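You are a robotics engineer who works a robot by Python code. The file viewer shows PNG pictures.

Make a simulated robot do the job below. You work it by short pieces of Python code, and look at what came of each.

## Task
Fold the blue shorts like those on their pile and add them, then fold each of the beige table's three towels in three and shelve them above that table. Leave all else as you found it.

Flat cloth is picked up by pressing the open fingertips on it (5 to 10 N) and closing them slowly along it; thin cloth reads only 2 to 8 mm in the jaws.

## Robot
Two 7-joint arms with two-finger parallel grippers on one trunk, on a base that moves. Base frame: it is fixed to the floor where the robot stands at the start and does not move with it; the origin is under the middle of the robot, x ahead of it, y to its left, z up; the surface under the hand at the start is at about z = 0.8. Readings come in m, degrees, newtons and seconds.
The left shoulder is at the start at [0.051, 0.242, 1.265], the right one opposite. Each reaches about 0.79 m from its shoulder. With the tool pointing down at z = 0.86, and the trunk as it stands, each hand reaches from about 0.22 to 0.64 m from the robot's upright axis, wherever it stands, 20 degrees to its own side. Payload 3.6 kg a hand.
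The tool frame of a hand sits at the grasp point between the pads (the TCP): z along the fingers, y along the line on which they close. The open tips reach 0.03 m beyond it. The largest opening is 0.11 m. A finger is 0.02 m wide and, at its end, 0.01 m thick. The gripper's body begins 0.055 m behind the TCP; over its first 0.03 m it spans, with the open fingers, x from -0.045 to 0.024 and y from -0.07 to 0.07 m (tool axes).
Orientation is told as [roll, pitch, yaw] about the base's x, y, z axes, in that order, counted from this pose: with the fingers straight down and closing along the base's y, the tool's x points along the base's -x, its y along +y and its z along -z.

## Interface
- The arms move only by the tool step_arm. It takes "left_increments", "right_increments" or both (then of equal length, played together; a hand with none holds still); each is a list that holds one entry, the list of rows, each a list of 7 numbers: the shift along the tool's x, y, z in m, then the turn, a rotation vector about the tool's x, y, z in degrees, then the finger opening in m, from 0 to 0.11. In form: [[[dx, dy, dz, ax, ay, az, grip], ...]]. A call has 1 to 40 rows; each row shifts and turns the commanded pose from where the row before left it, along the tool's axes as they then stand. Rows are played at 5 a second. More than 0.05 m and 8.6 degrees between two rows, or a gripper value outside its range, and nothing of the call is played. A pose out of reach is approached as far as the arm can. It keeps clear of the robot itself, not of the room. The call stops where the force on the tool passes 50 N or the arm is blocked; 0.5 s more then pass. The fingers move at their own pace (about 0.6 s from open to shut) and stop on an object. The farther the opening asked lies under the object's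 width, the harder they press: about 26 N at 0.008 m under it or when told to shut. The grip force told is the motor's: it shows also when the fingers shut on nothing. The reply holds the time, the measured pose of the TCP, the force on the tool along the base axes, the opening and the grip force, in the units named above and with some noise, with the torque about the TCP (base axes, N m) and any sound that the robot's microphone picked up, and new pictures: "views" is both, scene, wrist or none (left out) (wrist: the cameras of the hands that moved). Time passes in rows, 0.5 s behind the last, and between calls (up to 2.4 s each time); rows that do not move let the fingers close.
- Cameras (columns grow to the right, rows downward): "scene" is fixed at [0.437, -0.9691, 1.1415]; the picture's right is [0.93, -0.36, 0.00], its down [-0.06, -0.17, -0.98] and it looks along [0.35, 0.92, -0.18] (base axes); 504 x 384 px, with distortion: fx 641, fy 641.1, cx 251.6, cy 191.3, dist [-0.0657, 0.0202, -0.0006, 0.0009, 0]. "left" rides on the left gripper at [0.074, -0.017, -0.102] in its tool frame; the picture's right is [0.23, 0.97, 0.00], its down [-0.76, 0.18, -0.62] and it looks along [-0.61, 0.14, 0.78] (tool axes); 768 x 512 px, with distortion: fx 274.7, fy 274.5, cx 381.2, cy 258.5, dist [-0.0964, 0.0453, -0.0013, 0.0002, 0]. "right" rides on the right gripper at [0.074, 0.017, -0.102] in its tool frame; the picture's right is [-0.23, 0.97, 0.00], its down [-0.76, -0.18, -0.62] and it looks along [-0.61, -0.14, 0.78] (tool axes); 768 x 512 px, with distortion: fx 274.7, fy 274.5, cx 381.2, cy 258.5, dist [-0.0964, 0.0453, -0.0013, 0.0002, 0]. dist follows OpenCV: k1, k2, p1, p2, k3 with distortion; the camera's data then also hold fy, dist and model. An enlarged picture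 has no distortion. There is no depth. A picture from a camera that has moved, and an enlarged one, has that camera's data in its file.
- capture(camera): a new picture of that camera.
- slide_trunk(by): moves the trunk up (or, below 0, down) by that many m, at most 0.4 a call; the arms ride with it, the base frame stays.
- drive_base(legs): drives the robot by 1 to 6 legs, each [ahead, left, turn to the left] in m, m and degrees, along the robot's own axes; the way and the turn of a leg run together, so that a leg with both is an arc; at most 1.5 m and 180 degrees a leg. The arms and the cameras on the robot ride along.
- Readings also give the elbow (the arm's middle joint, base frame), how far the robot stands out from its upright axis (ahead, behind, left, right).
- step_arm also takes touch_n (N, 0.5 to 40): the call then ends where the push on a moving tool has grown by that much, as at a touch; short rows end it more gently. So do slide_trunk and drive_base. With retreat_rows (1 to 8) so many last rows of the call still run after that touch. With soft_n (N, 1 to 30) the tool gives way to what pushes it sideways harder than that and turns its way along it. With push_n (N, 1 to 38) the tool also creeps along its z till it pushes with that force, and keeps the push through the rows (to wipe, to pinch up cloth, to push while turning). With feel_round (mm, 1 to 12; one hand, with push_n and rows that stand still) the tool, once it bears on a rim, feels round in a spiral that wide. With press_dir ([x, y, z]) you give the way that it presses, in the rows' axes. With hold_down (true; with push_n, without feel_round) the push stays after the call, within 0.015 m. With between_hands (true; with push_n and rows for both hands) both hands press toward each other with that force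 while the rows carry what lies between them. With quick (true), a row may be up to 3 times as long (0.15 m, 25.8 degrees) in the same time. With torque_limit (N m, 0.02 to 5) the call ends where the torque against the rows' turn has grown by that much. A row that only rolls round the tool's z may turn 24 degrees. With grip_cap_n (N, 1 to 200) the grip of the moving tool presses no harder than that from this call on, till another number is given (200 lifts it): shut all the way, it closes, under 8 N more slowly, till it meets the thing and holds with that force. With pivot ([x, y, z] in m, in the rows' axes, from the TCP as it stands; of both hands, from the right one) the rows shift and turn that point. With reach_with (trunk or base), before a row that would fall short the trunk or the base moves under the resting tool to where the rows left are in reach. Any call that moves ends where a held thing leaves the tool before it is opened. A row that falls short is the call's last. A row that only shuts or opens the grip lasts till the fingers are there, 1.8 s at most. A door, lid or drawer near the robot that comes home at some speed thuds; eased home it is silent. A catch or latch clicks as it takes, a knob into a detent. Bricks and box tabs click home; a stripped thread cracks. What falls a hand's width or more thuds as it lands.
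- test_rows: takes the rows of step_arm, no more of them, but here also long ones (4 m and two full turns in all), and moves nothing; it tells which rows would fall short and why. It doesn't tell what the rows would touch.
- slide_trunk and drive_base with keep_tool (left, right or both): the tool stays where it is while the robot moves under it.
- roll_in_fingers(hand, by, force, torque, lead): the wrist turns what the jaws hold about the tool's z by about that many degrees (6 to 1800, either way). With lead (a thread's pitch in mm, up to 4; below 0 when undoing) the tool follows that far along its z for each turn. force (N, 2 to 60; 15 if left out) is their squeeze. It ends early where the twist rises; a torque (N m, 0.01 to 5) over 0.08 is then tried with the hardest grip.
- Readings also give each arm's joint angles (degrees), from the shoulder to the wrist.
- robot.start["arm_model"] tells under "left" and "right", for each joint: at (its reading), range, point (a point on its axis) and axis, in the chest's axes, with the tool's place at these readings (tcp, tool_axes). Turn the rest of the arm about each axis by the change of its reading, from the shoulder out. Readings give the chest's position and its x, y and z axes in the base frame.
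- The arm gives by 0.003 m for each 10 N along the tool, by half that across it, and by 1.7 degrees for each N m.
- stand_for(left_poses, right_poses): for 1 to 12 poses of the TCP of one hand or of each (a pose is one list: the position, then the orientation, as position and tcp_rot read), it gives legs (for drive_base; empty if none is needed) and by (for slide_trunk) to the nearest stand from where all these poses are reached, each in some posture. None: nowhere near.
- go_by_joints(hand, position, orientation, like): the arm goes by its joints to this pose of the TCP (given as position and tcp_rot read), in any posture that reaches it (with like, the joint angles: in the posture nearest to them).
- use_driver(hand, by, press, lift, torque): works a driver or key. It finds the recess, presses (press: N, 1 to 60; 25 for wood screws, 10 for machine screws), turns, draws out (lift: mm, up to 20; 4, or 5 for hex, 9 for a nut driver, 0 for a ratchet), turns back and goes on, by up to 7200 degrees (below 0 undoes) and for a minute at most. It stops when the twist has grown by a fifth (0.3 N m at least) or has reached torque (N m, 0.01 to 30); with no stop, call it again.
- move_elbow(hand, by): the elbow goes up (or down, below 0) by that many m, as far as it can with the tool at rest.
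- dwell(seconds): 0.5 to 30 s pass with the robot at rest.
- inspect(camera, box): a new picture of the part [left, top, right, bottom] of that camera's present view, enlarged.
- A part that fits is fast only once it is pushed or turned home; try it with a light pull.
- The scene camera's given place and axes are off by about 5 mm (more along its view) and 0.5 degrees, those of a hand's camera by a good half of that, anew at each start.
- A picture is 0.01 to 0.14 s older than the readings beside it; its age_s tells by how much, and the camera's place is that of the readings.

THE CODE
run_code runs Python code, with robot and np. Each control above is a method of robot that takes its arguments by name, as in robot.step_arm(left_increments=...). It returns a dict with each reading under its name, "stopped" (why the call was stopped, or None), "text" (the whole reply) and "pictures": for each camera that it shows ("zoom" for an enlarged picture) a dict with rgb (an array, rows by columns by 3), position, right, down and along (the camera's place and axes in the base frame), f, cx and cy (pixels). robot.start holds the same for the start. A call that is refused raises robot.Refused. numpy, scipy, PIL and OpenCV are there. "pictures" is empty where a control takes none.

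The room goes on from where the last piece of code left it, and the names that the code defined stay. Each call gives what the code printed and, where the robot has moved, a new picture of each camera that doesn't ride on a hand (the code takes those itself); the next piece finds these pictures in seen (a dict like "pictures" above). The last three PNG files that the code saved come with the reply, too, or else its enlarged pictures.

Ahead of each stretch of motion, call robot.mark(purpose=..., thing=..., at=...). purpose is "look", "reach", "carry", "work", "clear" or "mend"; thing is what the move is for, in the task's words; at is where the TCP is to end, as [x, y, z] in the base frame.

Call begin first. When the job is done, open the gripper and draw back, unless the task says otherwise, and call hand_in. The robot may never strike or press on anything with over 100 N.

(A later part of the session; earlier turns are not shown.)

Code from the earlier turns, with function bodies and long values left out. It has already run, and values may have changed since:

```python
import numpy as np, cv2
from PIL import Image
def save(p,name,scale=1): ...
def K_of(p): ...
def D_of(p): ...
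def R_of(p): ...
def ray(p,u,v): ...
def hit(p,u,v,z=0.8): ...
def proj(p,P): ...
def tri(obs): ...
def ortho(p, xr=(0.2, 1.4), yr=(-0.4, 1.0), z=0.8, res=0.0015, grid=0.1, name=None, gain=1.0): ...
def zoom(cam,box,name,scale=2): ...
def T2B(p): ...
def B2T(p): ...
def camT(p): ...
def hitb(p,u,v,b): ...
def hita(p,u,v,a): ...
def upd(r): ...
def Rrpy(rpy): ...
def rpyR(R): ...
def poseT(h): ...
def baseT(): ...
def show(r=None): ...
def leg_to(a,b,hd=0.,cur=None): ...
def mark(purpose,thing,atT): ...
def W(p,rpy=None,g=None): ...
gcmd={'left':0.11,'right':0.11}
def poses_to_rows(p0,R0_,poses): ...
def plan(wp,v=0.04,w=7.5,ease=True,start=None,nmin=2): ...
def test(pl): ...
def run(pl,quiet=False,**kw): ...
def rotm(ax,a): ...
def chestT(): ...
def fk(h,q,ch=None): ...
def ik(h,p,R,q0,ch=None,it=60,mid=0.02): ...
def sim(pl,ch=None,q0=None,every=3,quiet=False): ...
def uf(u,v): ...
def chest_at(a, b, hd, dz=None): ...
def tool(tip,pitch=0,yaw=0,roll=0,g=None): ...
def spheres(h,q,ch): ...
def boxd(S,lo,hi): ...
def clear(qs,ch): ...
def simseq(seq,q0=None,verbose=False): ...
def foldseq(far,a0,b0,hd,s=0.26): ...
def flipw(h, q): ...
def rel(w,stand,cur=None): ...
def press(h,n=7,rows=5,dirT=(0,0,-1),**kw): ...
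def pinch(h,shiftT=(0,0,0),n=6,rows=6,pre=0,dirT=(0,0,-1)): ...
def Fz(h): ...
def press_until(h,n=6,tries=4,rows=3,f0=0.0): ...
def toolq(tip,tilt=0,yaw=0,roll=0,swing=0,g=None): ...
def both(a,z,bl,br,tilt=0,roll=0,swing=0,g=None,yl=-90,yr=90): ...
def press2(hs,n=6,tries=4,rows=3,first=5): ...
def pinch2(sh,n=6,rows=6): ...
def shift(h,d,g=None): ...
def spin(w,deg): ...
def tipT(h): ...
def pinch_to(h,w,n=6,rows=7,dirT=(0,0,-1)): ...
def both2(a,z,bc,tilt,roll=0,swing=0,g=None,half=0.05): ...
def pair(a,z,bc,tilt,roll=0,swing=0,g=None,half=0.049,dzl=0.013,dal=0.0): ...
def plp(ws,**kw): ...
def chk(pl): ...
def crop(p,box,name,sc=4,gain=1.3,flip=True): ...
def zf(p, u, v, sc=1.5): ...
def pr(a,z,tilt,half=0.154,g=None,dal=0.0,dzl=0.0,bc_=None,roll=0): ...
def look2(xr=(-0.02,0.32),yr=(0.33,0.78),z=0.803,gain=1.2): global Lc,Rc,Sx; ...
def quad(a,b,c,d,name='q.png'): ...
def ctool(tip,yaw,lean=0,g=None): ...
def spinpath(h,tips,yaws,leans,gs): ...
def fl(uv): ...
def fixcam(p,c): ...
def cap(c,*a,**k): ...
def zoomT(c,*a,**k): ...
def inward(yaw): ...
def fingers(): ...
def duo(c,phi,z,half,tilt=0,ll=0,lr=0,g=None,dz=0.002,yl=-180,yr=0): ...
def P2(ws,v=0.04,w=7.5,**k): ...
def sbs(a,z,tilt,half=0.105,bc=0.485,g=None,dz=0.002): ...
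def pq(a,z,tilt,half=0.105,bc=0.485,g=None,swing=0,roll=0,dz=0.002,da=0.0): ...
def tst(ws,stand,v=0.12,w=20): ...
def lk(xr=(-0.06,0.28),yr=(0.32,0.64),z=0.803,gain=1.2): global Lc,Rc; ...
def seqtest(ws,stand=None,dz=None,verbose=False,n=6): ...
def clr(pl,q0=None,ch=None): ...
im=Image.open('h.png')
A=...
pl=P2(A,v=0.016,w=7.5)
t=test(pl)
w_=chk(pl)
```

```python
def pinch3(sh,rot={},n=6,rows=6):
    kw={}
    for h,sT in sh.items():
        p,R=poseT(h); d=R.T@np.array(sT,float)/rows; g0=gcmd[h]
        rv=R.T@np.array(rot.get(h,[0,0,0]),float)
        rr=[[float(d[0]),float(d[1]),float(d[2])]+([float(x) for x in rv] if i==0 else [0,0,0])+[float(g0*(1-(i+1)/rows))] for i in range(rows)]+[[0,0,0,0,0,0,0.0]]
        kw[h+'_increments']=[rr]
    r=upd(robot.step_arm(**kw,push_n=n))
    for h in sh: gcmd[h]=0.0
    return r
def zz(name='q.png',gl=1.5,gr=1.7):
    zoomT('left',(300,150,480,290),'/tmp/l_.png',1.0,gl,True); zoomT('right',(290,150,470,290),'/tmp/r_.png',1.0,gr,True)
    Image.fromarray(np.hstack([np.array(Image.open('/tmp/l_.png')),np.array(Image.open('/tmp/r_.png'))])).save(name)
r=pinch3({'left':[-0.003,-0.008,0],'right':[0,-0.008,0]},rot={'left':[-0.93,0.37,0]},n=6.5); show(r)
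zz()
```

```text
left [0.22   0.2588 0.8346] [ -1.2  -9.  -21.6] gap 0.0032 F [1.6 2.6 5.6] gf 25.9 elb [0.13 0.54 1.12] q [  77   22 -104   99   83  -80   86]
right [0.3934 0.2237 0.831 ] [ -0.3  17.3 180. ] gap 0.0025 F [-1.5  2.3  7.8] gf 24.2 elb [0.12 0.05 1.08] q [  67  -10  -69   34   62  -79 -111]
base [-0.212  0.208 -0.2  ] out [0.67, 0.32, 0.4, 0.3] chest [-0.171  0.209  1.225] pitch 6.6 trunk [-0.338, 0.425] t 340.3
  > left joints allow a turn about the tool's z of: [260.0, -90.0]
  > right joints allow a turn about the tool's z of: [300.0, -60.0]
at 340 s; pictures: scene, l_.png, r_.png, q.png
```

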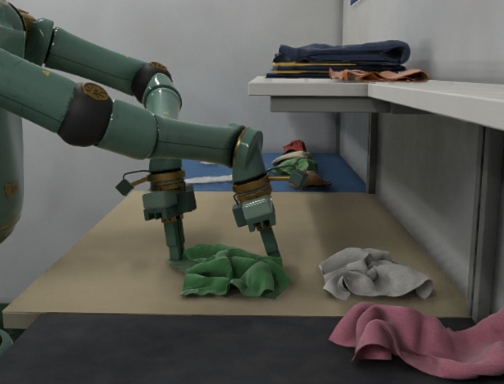

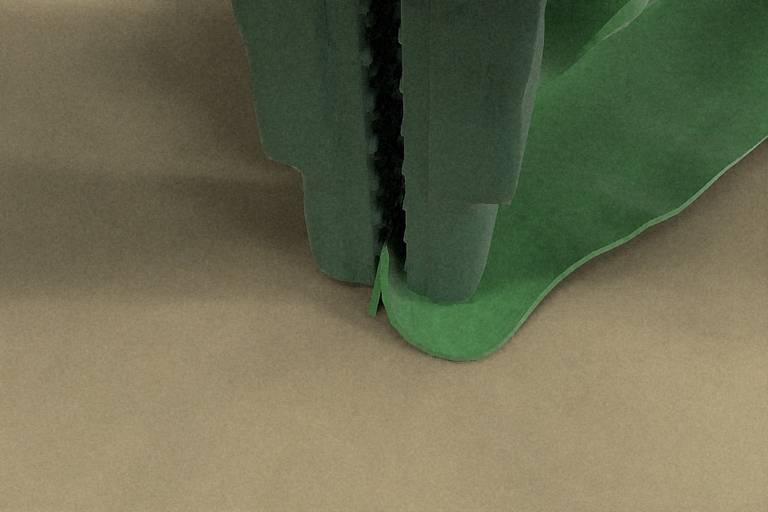

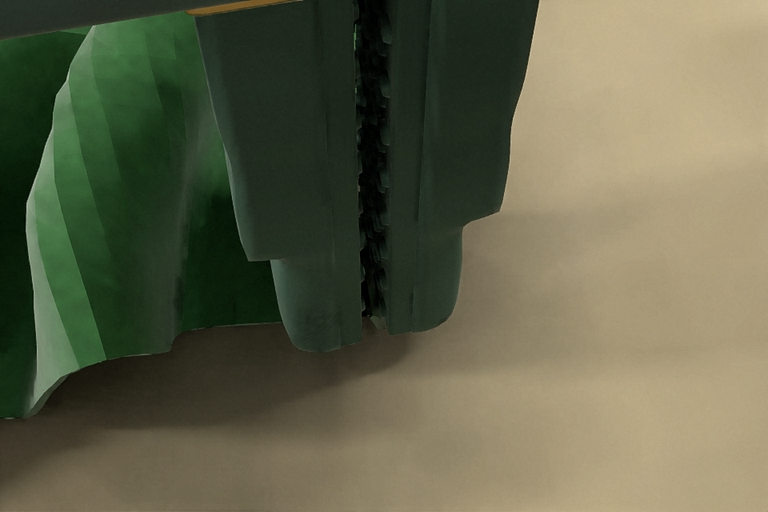

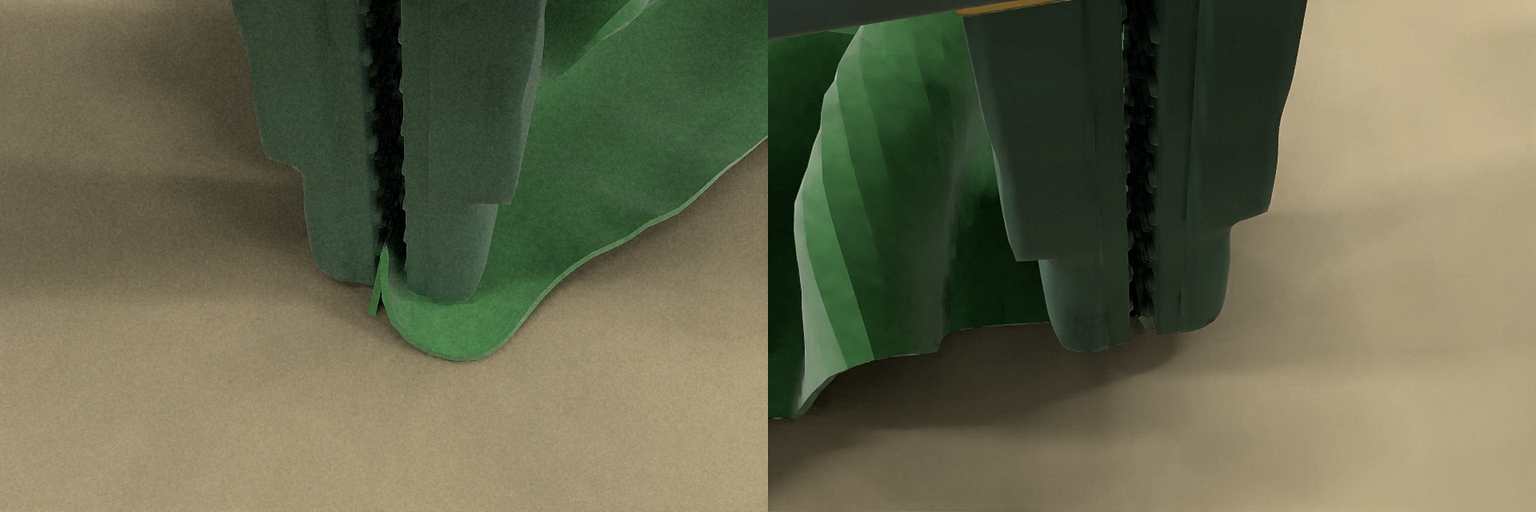

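```python
def zz(name='q.png',gl=1.5,gr=1.7):
    o=[]
    for c,box,g in (('left',(300,150,480,290),gl),('right',(290,150,470,290),gr)):
        rr=robot.inspect(camera=c,box=list(box)); o.append(np.clip(np.asarray(rr['pictures']['zoom']['rgb'])*g,0,255).astype(np.uint8)[::-1,::-1])
    Image.fromarray(np.hstack(o)).save(name)
ws=[duo((0.29,0.24),168,0.828,0.091,0,11,-24,yl=-186,yr=7),duo((0.225,0.235),150,0.905,0.093,5,7,-22,yl=-183,yr=3),duo((0.215,0.225),120,1.04,0.096,18,2,-9),duo((0.24,0.215),90,1.16,0.098,35,0,0)]
pl=P2(ws,v=0.038)
t=test(pl); q_=clr(pl)
```

```text
16 rows: every row is in reach
0  l [0.215 0.257 0.814] r [0.394 0.223 0.811] {'arms': 0.038, 'shelf': 0.048, 'table': 0.079}
1  l [0.199 0.259 0.831] r [0.377 0.221 0.829] {'arms': 0.037, 'shelf': 0.054, 'table': 0.093}
2  l [0.177 0.265 0.853] r [0.352 0.214 0.851] {'arms': 0.042, 'shelf': 0.057, 'table': 0.115}
3  l [0.156 0.273 0.877] r [0.327 0.202 0.875] {'arms': 0.042, 'shelf': 0.047, 'table': 0.14}
4  l [0.145 0.28  0.902] r [0.308 0.19  0.9  ] {'arms': 0.04, 'shelf': 0.035, 'table': 0.165}
5  l [0.146 0.287 0.928] r [0.296 0.181 0.925] {'arms': 0.042, 'shelf': 0.034, 'table': 0.189}
6  l [0.149 0.293 0.954] r [0.286 0.17  0.952] {'arms': 0.048, 'shelf': 0.045, 'table': 0.214}
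7  l [0.153 0.298 0.981] r [0.278 0.16  0.979] {'arms': 0.056, 'shelf': 0.054, 'table': 0.239}
8  l [0.159 0.303 1.008] r [0.271 0.151 1.006] {'arms': 0.064, 'shelf': 0.056, 'table': 0.265}
9  l [0.165 0.307 1.035] r [0.265 0.143 1.033] {'arms': 0.072, 'shelf': 0.062, 'table': 0.29}
10  l [0.174 0.31  1.06 ] r [0.259 0.137 1.058] {'arms': 0.078, 'shelf': 0.078, 'table': 0.311}
11  l [0.186 0.312 1.085] r [0.254 0.131 1.083] {'arms': 0.083, 'shelf': 0.099, 'table': 0.332}
12  l [0.202 0.313 1.11 ] r [0.249 0.126 1.108] {'arms': 0.089, 'shelf': 0.11, 'table': 0.351}
13  l [0.219 0.313 1.135] r [0.245 0.121 1.133] {'arms': 0.096, 'shelf': 0.123, 'table': 0.371}
14  l [0.233 0.313 1.153] r [0.241 0.118 1.151] {'arms': 0.101, 'shelf': 0.134, 'table': 0.385}
15  l [0.24  0.313 1.161] r [0.24  0.117 1.159] {'arms': 0.104, 'shelf': 0.139, 'table': 0.391}
at 340 s; pictures: scene
```

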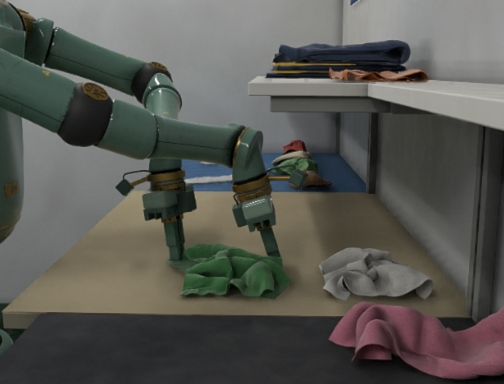

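```python
mark('work','green towel: lift it by its short edge so that it hangs flat',[0.223,0.215,1.185])
r=run(pl)
S=zoomT('scene',(110,20,310,300),'s.png',1.3,1.2)
Lc=cap('left','l.png',gain=1.3,flip=True);Rc=cap('right','r.png',gain=1.3,flip=True)
```

```text
left [0.2232 0.3119 1.1829] [ 35.1   0.  -90. ] gap 0.0032 F [ 0.2  0.5 -1.1] gf 26.2 elb [0.11 0.6  1.32] q [ 116   34  -86  127  116 -116   41]
right [0.2245 0.115  1.181 ] [-34.8   0.1  90.1] gap 0.0025 F [0.1 0.  0.3] gf 24.7 elb [ 0.13 -0.16  1.26] q [ 102   29  -72  126  122 -136   50]
base [-0.212  0.208 -0.2  ] out [0.46, 0.32, 0.45, 0.44] chest [-0.17   0.208  1.224] pitch 6.7 trunk [-0.338, 0.425] t 344.1
  > left joints allow a turn about the tool's z of: [240.0, -140.0]
  > right joints allow a turn about the tool's z of: [130.0, -240.0]
at 346 s; pictures: scene, s.png, l.png, r.png
```

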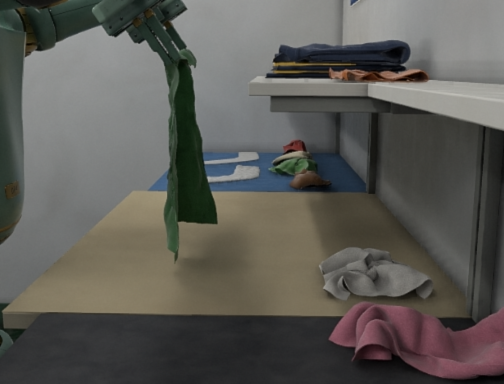

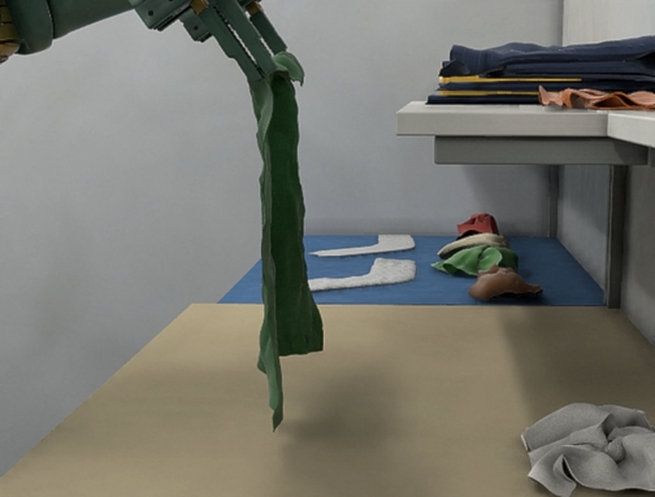

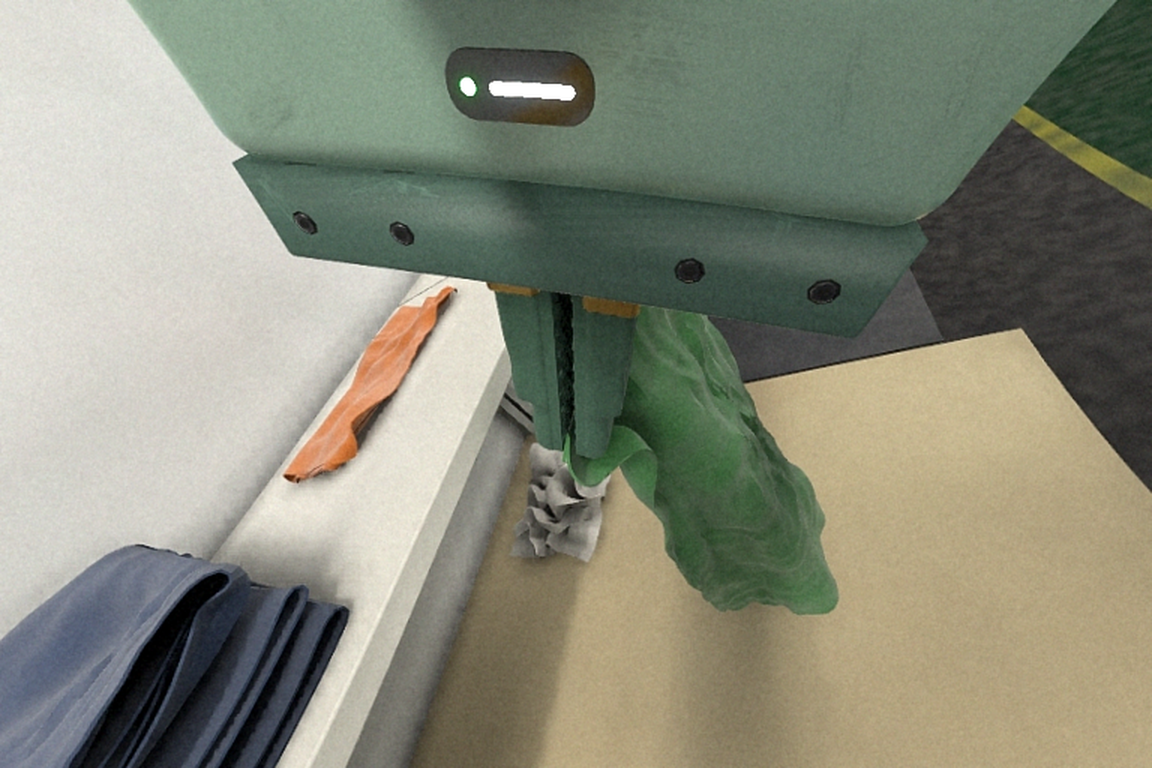

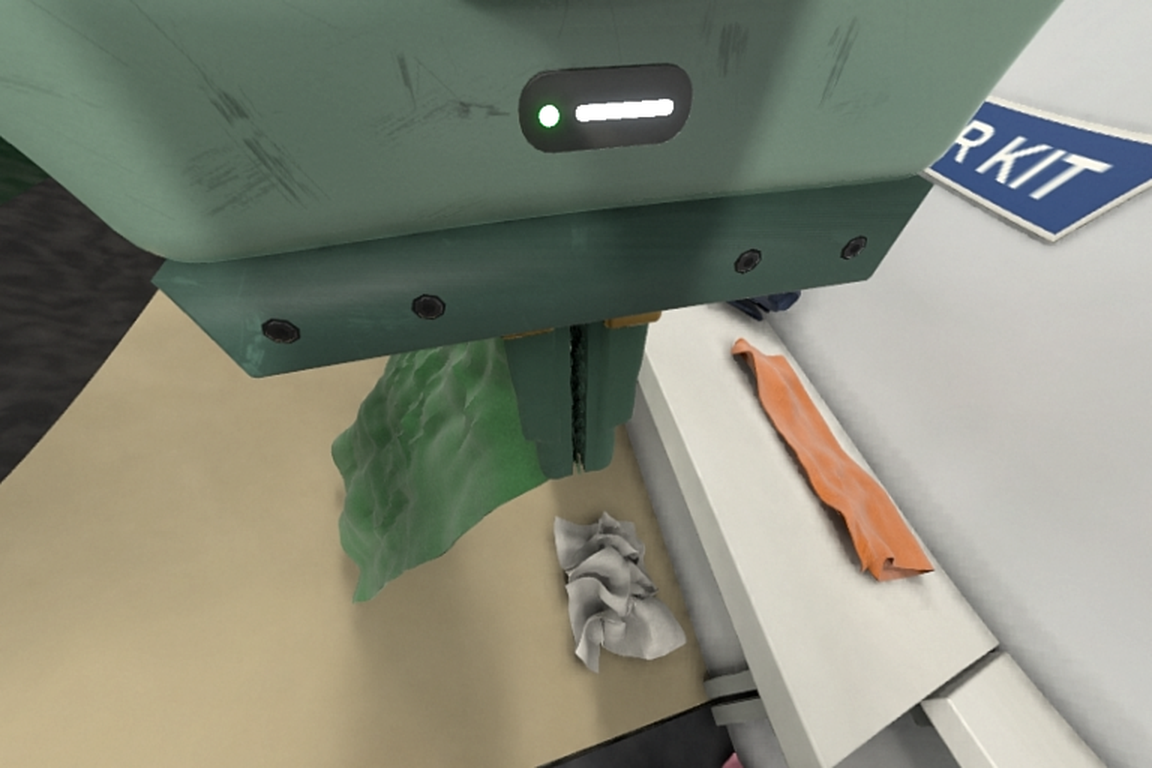

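```python
Sx=cap('scene'); print(hitb(Sx,176,262,0.11).round(3),hitb(Sx,217,223,0.30).round(3))
pl=P2([sbs(0.24,1.16,35,0.111,0.215)],v=0.004,ease=False)
r=run(pl,touch_n=2.5)
S=zoomT('scene',(110,20,310,300),'s.png',1.3,1.2)
Lc=cap('left','l.png',gain=1.3,flip=True);Rc=cap('right','r.png',gain=1.3,flip=True)
```

```text
[0.236 0.11  0.843] [0.288 0.3   0.863]
STOPPED: stopped in row 4 (left hand): the force on the tool changed by as much as was asked; the commanded pose now lies on the row's line, as far along as the tool got
left [0.2229 0.3212 1.1839] [ 35.1  -0.1 -90. ] gap 0.0032 F [ 0.1 -0.8 -0.8] gf 25.9 elb [0.1  0.61 1.31] q [ 116   36  -85  128  116 -116   40]
right [0.2232 0.1085 1.1828] [-34.7   0.1  89.7] gap 0.0025 F [-0.2  1.9  0.6] gf 24.3 elb [ 0.13 -0.17  1.26] q [ 102   30  -71  126  123 -137   51]
base [-0.212  0.208 -0.2  ] out [0.46, 0.32, 0.46, 0.44] chest [-0.17   0.208  1.225] pitch 6.7 trunk [-0.338, 0.425] t 348.7
  > left joints allow a turn about the tool's z of: [230.0, -140.0]
  > right joints allow a turn about the tool's z of: [140.0, -240.0]
  > stopped in row 4 (left hand): the force on the tool changed by as much as was asked; the commanded pose now lies on the row's line, as far along as the tool got
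at 351 s; pictures: scene, s.png, l.png, r.png
```

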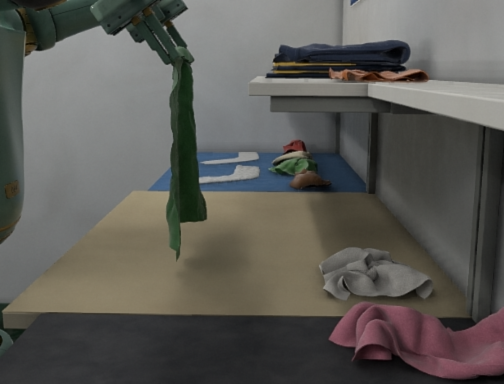

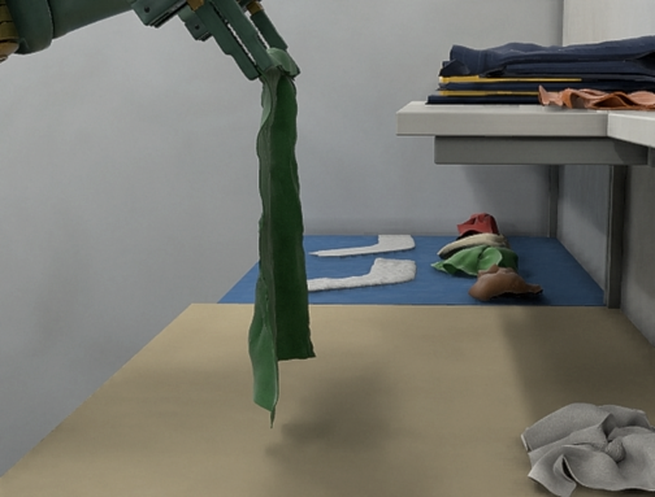

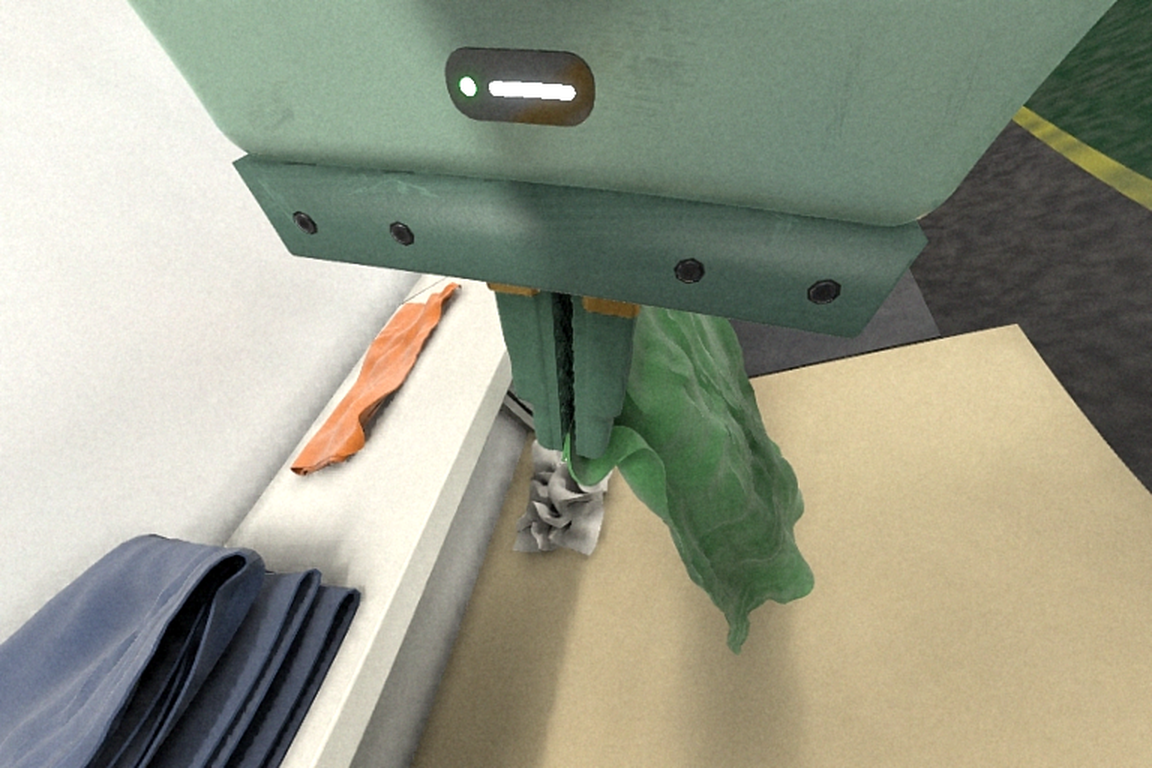

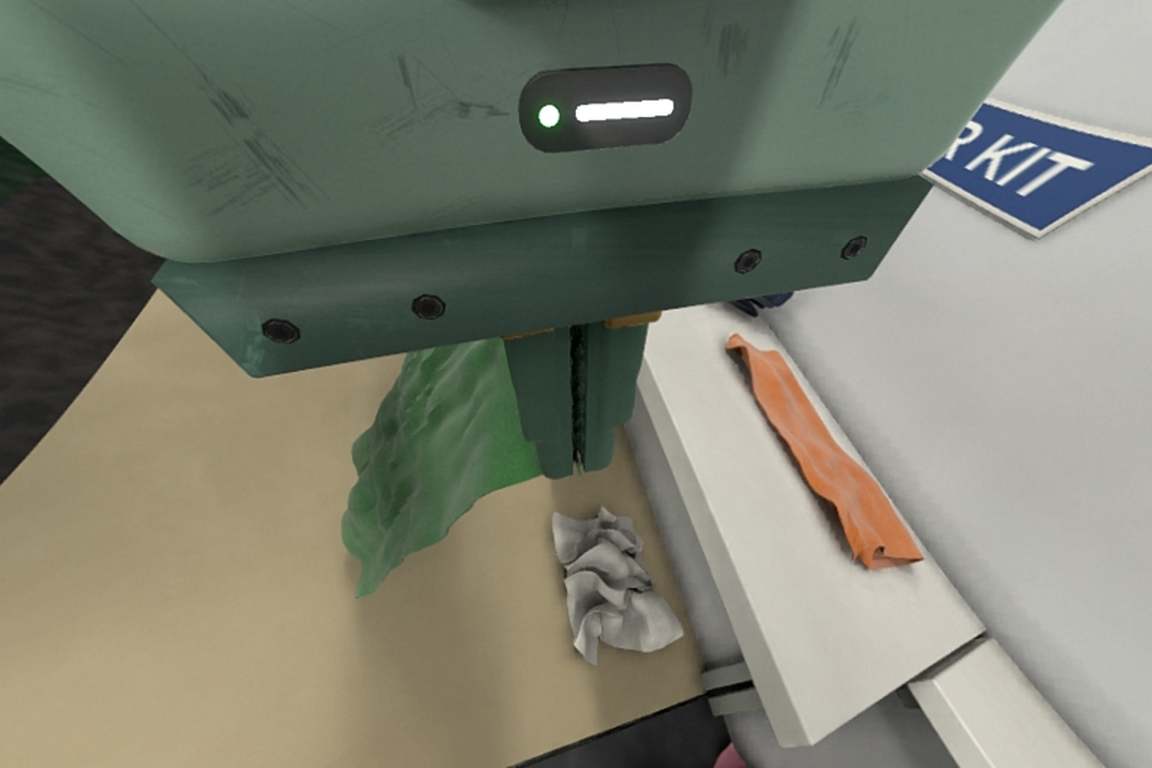

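```python
k=np.array(S['rgb']).shape; print(k)
cl=tri([(Lc,*uf(737,652)),(S,315/1.3,356/1.3)]); cr=tri([(Rc,*uf(360,597)),(S,272/1.3,428/1.3)])
print(cl,cr)
print(tipT('left'),tipT('right'))
Z=zoomT('left',(220,70,440,320),'l.png',1.3,1.5,True)
Z2=zoomT('scene',(150,30,220,100),'s.png',1.3,1.4)
```

```text
(383, 504, 3)
(array([0.26753686, 0.33951962, 0.86201564]), [np.float64(0.011879393575266333), np.float64(0.011879393575266248)]) (array([0.23452877, 0.14641631, 0.83364879]), [np.float64(9.892369407342405e-05), np.float64(9.892369407340769e-05)])
[0.24010229 0.3211712  1.15935555] [0.24024025 0.10832743 1.15813572]
at 351 s; pictures: l.png, s.png
```

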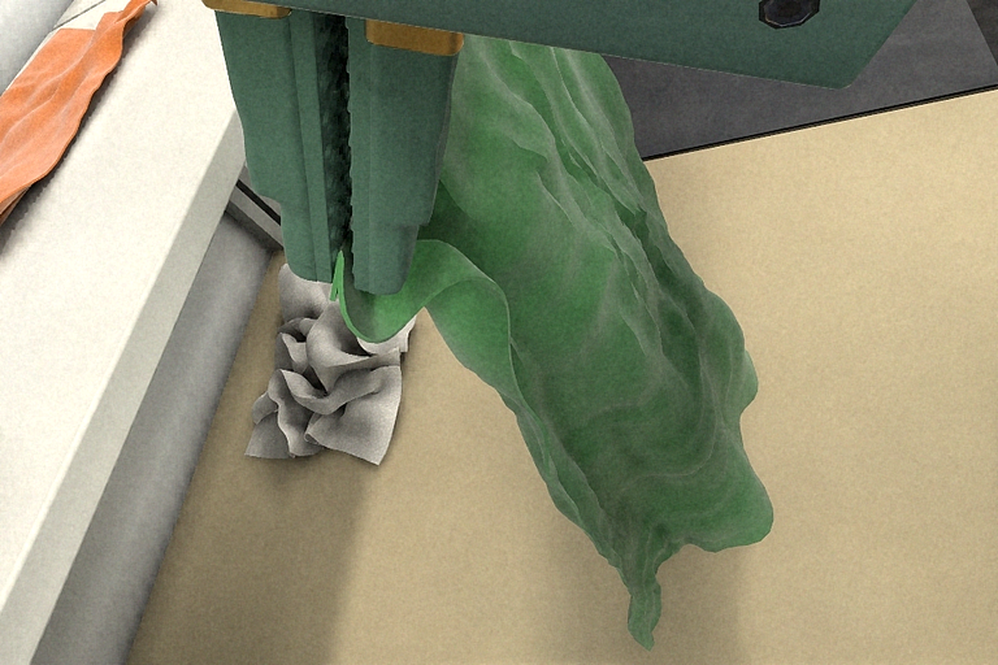

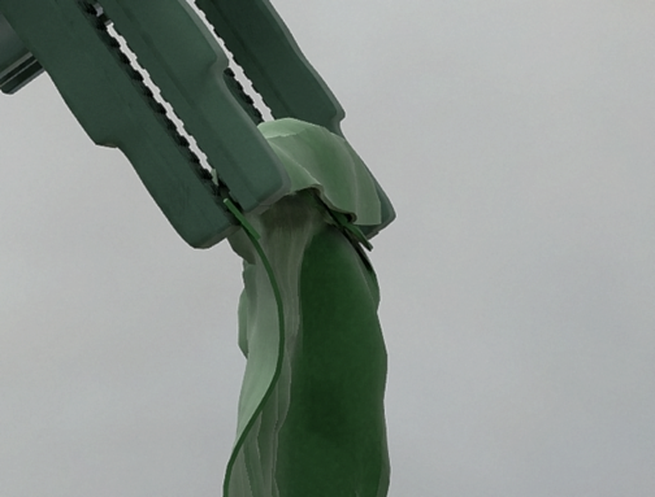

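```python
for ba in (-0.39,-0.40,-0.41,-0.42,-0.43):
    sd=(ba,0.21,0)
    print(ba,'far',tst([pq(0.188,0.80,0,0.105,0.215)],sd)[:200])
    for tl,sw in ((50,0),(60,0),(60,12)):
        print('   ',tl,sw,tst([pq(0.05,0.87,0,0.1,0.215),pq(0.0,0.83,tl/2,0.1,0.215,swing=sw/2),pq(-0.02,0.818,tl,0.1,0.215,swing=sw),pq(-0.045,0.82,tl,0.1,0.215,swing=sw)],sd)[:130])
```

```text
-0.39 far every row is in reach
    50 0 every row is in reach
    60 0 every row is in reach
    60 12 every row is in reach
-0.4 far every row is in reach
    50 0 every row is in reach
    60 0 every row is in reach
    60 12 every row is in reach
-0.41 far every row is in reach
    50 0 every row is in reach
    60 0 every row is in reach
    60 12 every row is in reach
-0.42 far every row is in reach
    50 0 every row is in reach
    60 0 every row is in reach
    60 12 every row is in reach
-0.43 far left hand would fall short: row 1 (row 1: the arm is stretched; short by 0.003 m and 0.0 degrees; the last pose is in reach with the trunk moved by -0.1 m; with reach_with the robot looks for a place 
    50 0 every row is in reach
    60 0 every row is in reach
    60 12 every row is in reach
at 351 s; pictures: scene
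```

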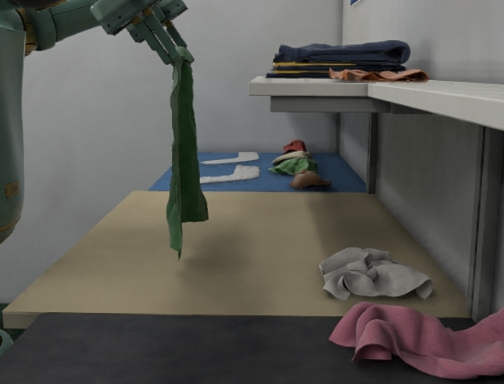

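```python
def sk(a,z,tilt,ang,dl=0.025,half=0.1052,bc=0.215,g=None):
    w=sbs(a,z,tilt,half,bc,g=g,dz=0.0)
    d=np.array([-dl*np.sin(np.radians(ang)),0,-dl*np.cos(np.radians(ang))+0.002])
    w['left']=(w['left'][0]+d,w['left'][1],w['left'][2]); return w
mark('work','green towel: lay it flat toward the front edge',[-0.03,0.215,0.955])
r=upd(robot.drive_base(legs=[leg_to(-0.402,0.21,0)],keep_tool='both')); show(r)
ws=[sk(0.243,1.150,33,0,dl=0.024),sk(0.238,1.128,29,0),sk(0.21,1.117,24,-2),sk(0.15,1.102,17,-4),sk(0.075,1.048,7,-8),sk(0.017,0.986,-2,-12),sk(-0.034,0.927,-9,-18)]
pl=P2(ws,v=0.022); t=test(pl)
if 'every row' in t:
    r=run(pl)
S=zoomT('scene',(0,130,240,310),'s.png',1.5,1.2)
lk(xr=(-0.08,0.28),yr=(0.05,0.39),z=0.803,gain=1.3)
```

```text
left [0.2235 0.3179 1.1844] [ 34.7   0.  -90.4] gap 0.0032 F [ 0.3 -0.1 -1.1] gf 25.5 elb [-0.04  0.55  1.26] q [ 103   23  -78   83   98 -105    1]
right [0.2229 0.1053 1.1829] [-35.    0.1  89.8] gap 0.0025 F [0.  1.2 0.6] gf 23.7 elb [-0.04 -0.09  1.19] q [  87   16  -53   83   89 -127    3]
base [-0.4    0.209 -0.1  ] out [0.65, 0.31, 0.41, 0.38] chest [-0.359  0.21   1.226] pitch 6.6 trunk [-0.339, 0.424] t 355.6
20 rows: every row is in reach
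left [-0.0219  0.3197  0.9351] [ -8.8  -0.1 -90.1] gap 0.0032 F [ 0.7 -1.4  0.3] gf 26.0 elb [-0.07  0.6   1.16] q [  84   33  -94  112  117 -103   22]
right [-0.0295  0.1103  0.9559] [ 8.7  0.1 89.8] gap 0.0025 F [0.1 0.8 0.1] gf 23.6 elb [-0.08 -0.16  1.1 ] q [  69   30  -74  114  124 -128   36]
base [-0.4    0.209 -0.1  ] out [0.47, 0.31, 0.45, 0.44] chest [-0.359  0.21   1.225] pitch 6.6 trunk [-0.339, 0.424] t 360.6
  > left joints allow a turn about the tool's z of: [220.0, -180.0]
  > right joints allow a turn about the tool's z of: [180.0, -230.0]
at 361 s; pictures: scene, s.png, o.png, h.png
```

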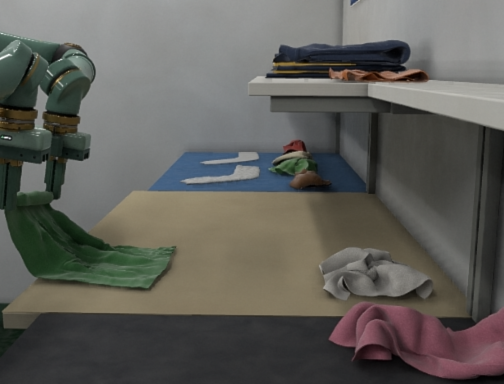

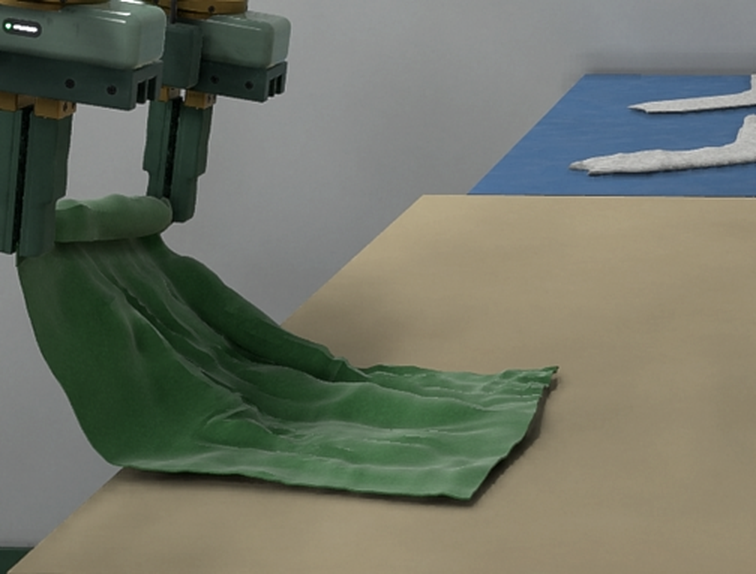

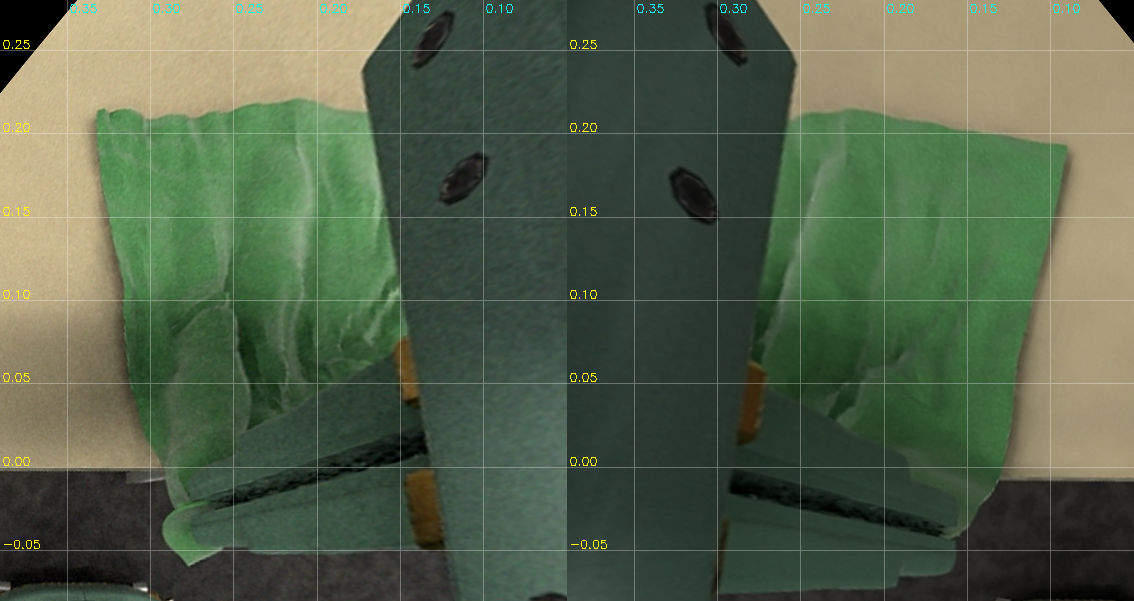

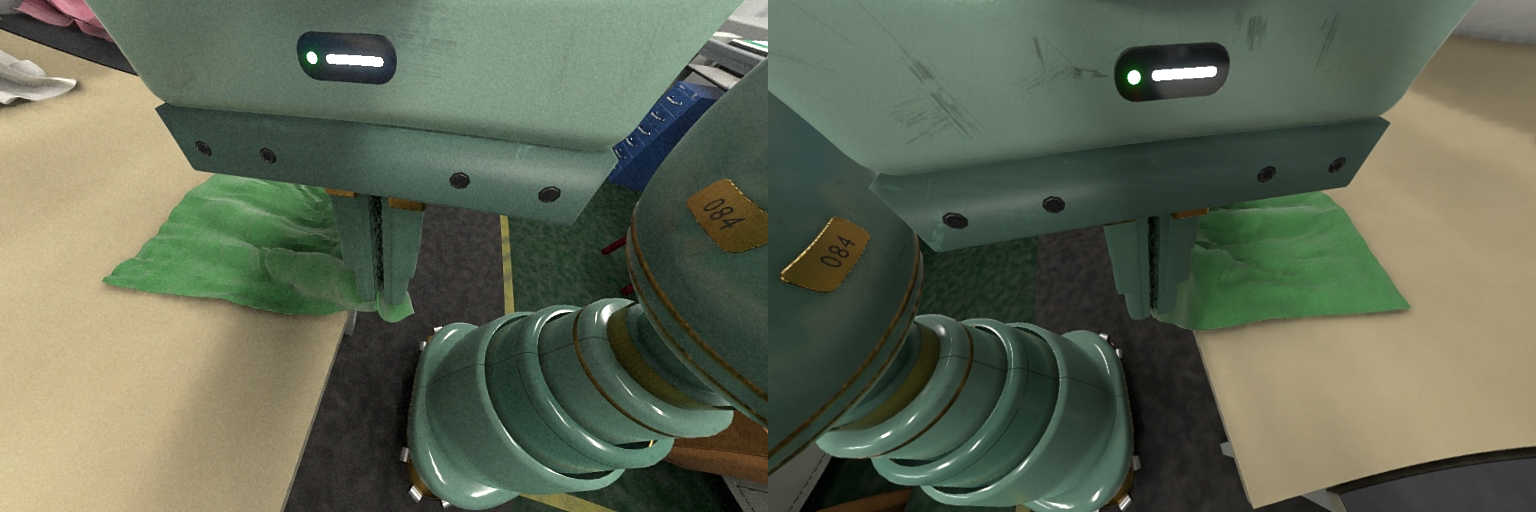

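```python
Z=zoomT('left',(330,170,690,360),'l.png',1.4,1.3,True)
Z2=zoomT('right',(110,160,430,340),'r.png',1.4,1.5,True)
S=zoomT('scene',(0,180,130,300),'s.png',1.8,1.4)
```

```text
at 361 s; pictures: l.png, r.png, s.png
```

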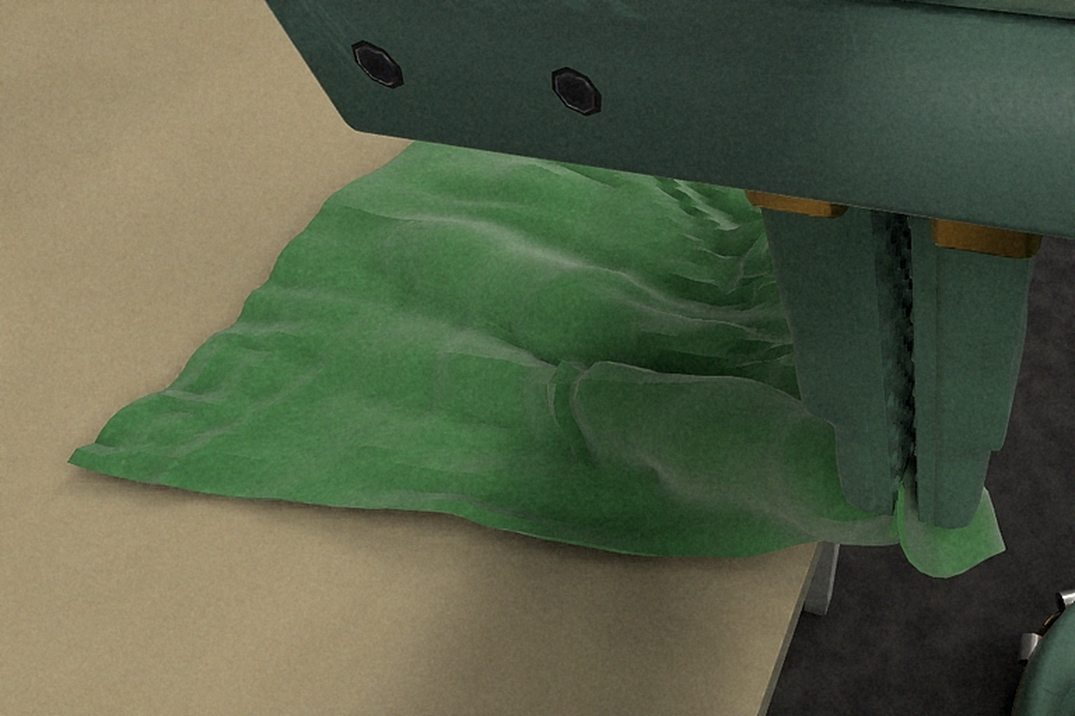

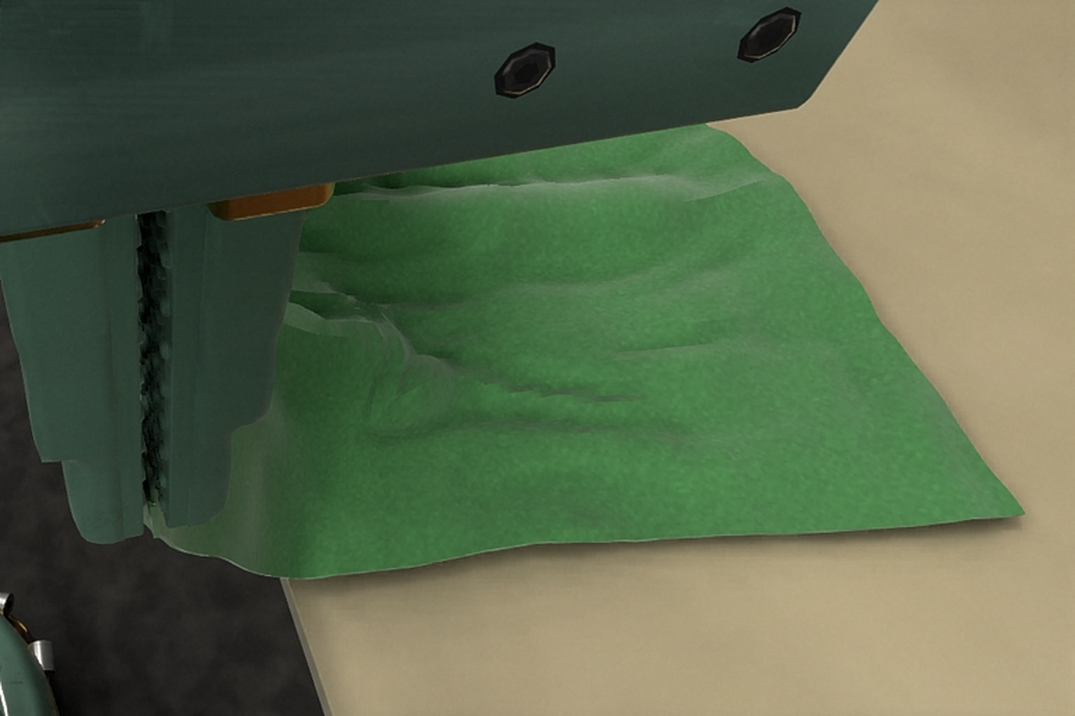

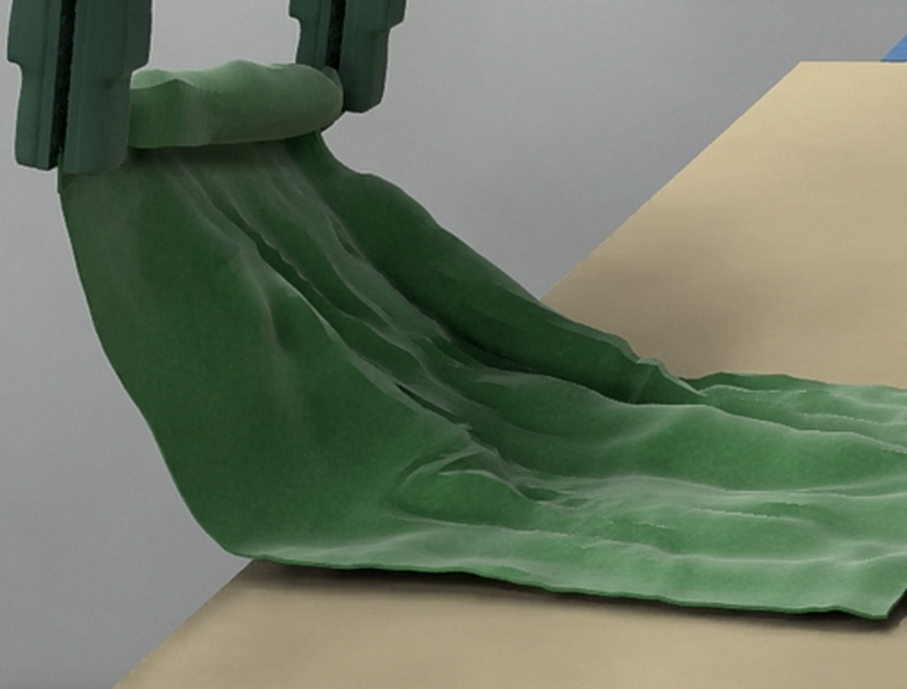

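```python
ws=[sk(-0.062,0.914,-9,-30,0.026),sk(-0.072,0.890,-9,-38,0.026),sk(-0.054,0.872,-9,-12,0.026),sk(-0.010,0.866,-9,22,0.027),sk(0.032,0.852,-9,50,0.028)]
pl=P2(ws,v=0.016); t=test(pl)
if 'every row' in t:
    mark('work','green towel: fold the first third back',[0.037,0.215,0.88])
    r=run(pl)
S=zoomT('scene',(0,170,200,310),'s.png',1.5,1.3)
lk(xr=(-0.08,0.28),yr=(0.05,0.39),z=0.803,gain=1.2)
```

```text
13 rows: every row is in reach
left [0.0157 0.3203 0.8653] [ -9.3   0.3 -90. ] gap 0.0032 F [ 0.5 -1.5  0.3] gf 26.1 elb [-0.07  0.58  1.12] q [  75   29  -93   97  109 -100   10]
right [0.0363 0.1103 0.8821] [ 9.4  0.1 90.4] gap 0.0025 F [-0.   0.9  0.8] gf 23.8 elb [-0.1  -0.13  1.05] q [  60   23  -68   92  109 -126   16]
base [-0.4    0.209 -0.1  ] out [0.52, 0.31, 0.43, 0.41] chest [-0.359  0.21   1.225] pitch 6.6 trunk [-0.339, 0.424] t 363.7
  > left joints allow a turn about the tool's z of: [190.0, -170.0]
  > right joints allow a turn about the tool's z of: [170.0, -200.0]
at 364 s; pictures: scene, s.png, o.png, h.png
```

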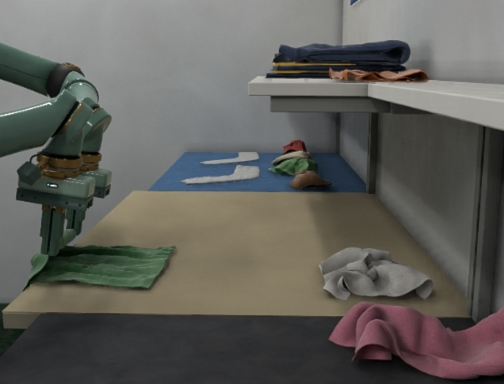

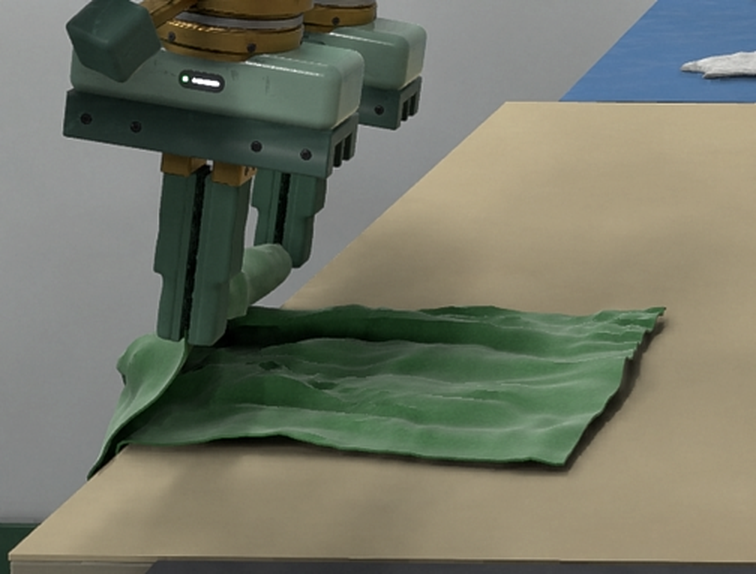

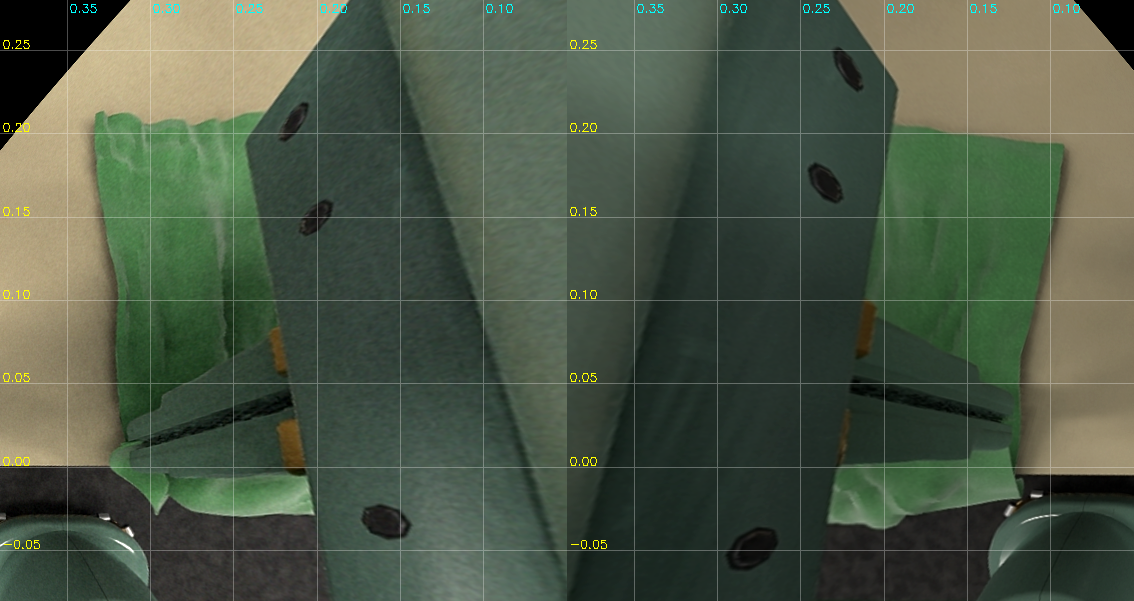

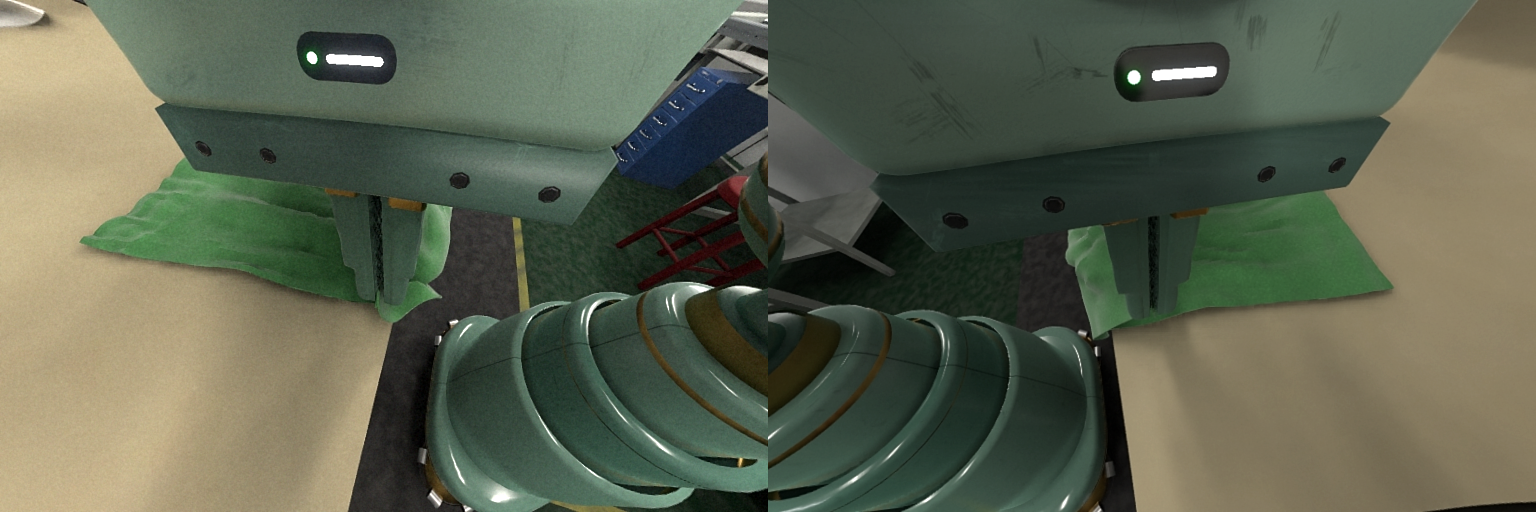

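```python
wa=[sk(0.055,0.838,-12,68,0.028),sk(0.069,0.822,-15,85,0.028)]
pa=P2(wa,v=0.014)
wb=[sk(0.078,0.823,-15,90,0.028,g=0.02),sk(0.098,0.828,-12,90,0.026,g=0.034)]
pb=P2(wb,v=0.011,start={h:pa[h][-1] for h in pa})
wc=[sk(0.14,0.85,-4,90,0.008,g=0.04),sbs(0.165,0.85,0,0.105,0.213,g=0.04)]
pc=P2(wc,v=0.025,start={h:pb[h][-1] for h in pb})
t=test({h:pa[h]+pb[h]+pc[h] for h in pa})
if 'every row' in t:
    r=run(pa,quiet=True)
    mark('reach','green towel: let go of the flap and go to its far corners',[0.165,0.213,0.88])
    r=run({h:pb[h]+pc[h] for h in pa})
S=zoomT('scene',(0,170,200,310),'s.png',1.5,1.3)
lk(xr=(-0.08,0.28),yr=(0.05,0.39),z=0.803,gain=1.2)
```

```text
17 rows: every row is in reach
left [0.1652 0.3182 0.8811] [ -0.2   0.  -89.9] gap 0.0412 F [ 0.3 -0.5  0. ] gf 0.0 elb [-0.05  0.51  1.13] q [ 78  16 -86  62 104 -97 -13]
right [0.1656 0.1071 0.8791] [ 0.2 -0.1 89.6] gap 0.0385 F [ 0.  -0.1  0.5] gf 0.1 elb [-0.07 -0.07  1.08] q [  66   11  -61   61   90 -113  -11]
base [-0.4    0.209 -0.1  ] out [0.62, 0.31, 0.37, 0.35] chest [-0.359  0.21   1.225] pitch 6.6 trunk [-0.339, 0.424] t 367.9
  > left joints allow a turn about the tool's z of: [160.0, -190.0]
  > right joints allow a turn about the tool's z of: [180.0, -160.0]
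at 368 s; pictures: scene, s.png, o.png, h.png
```

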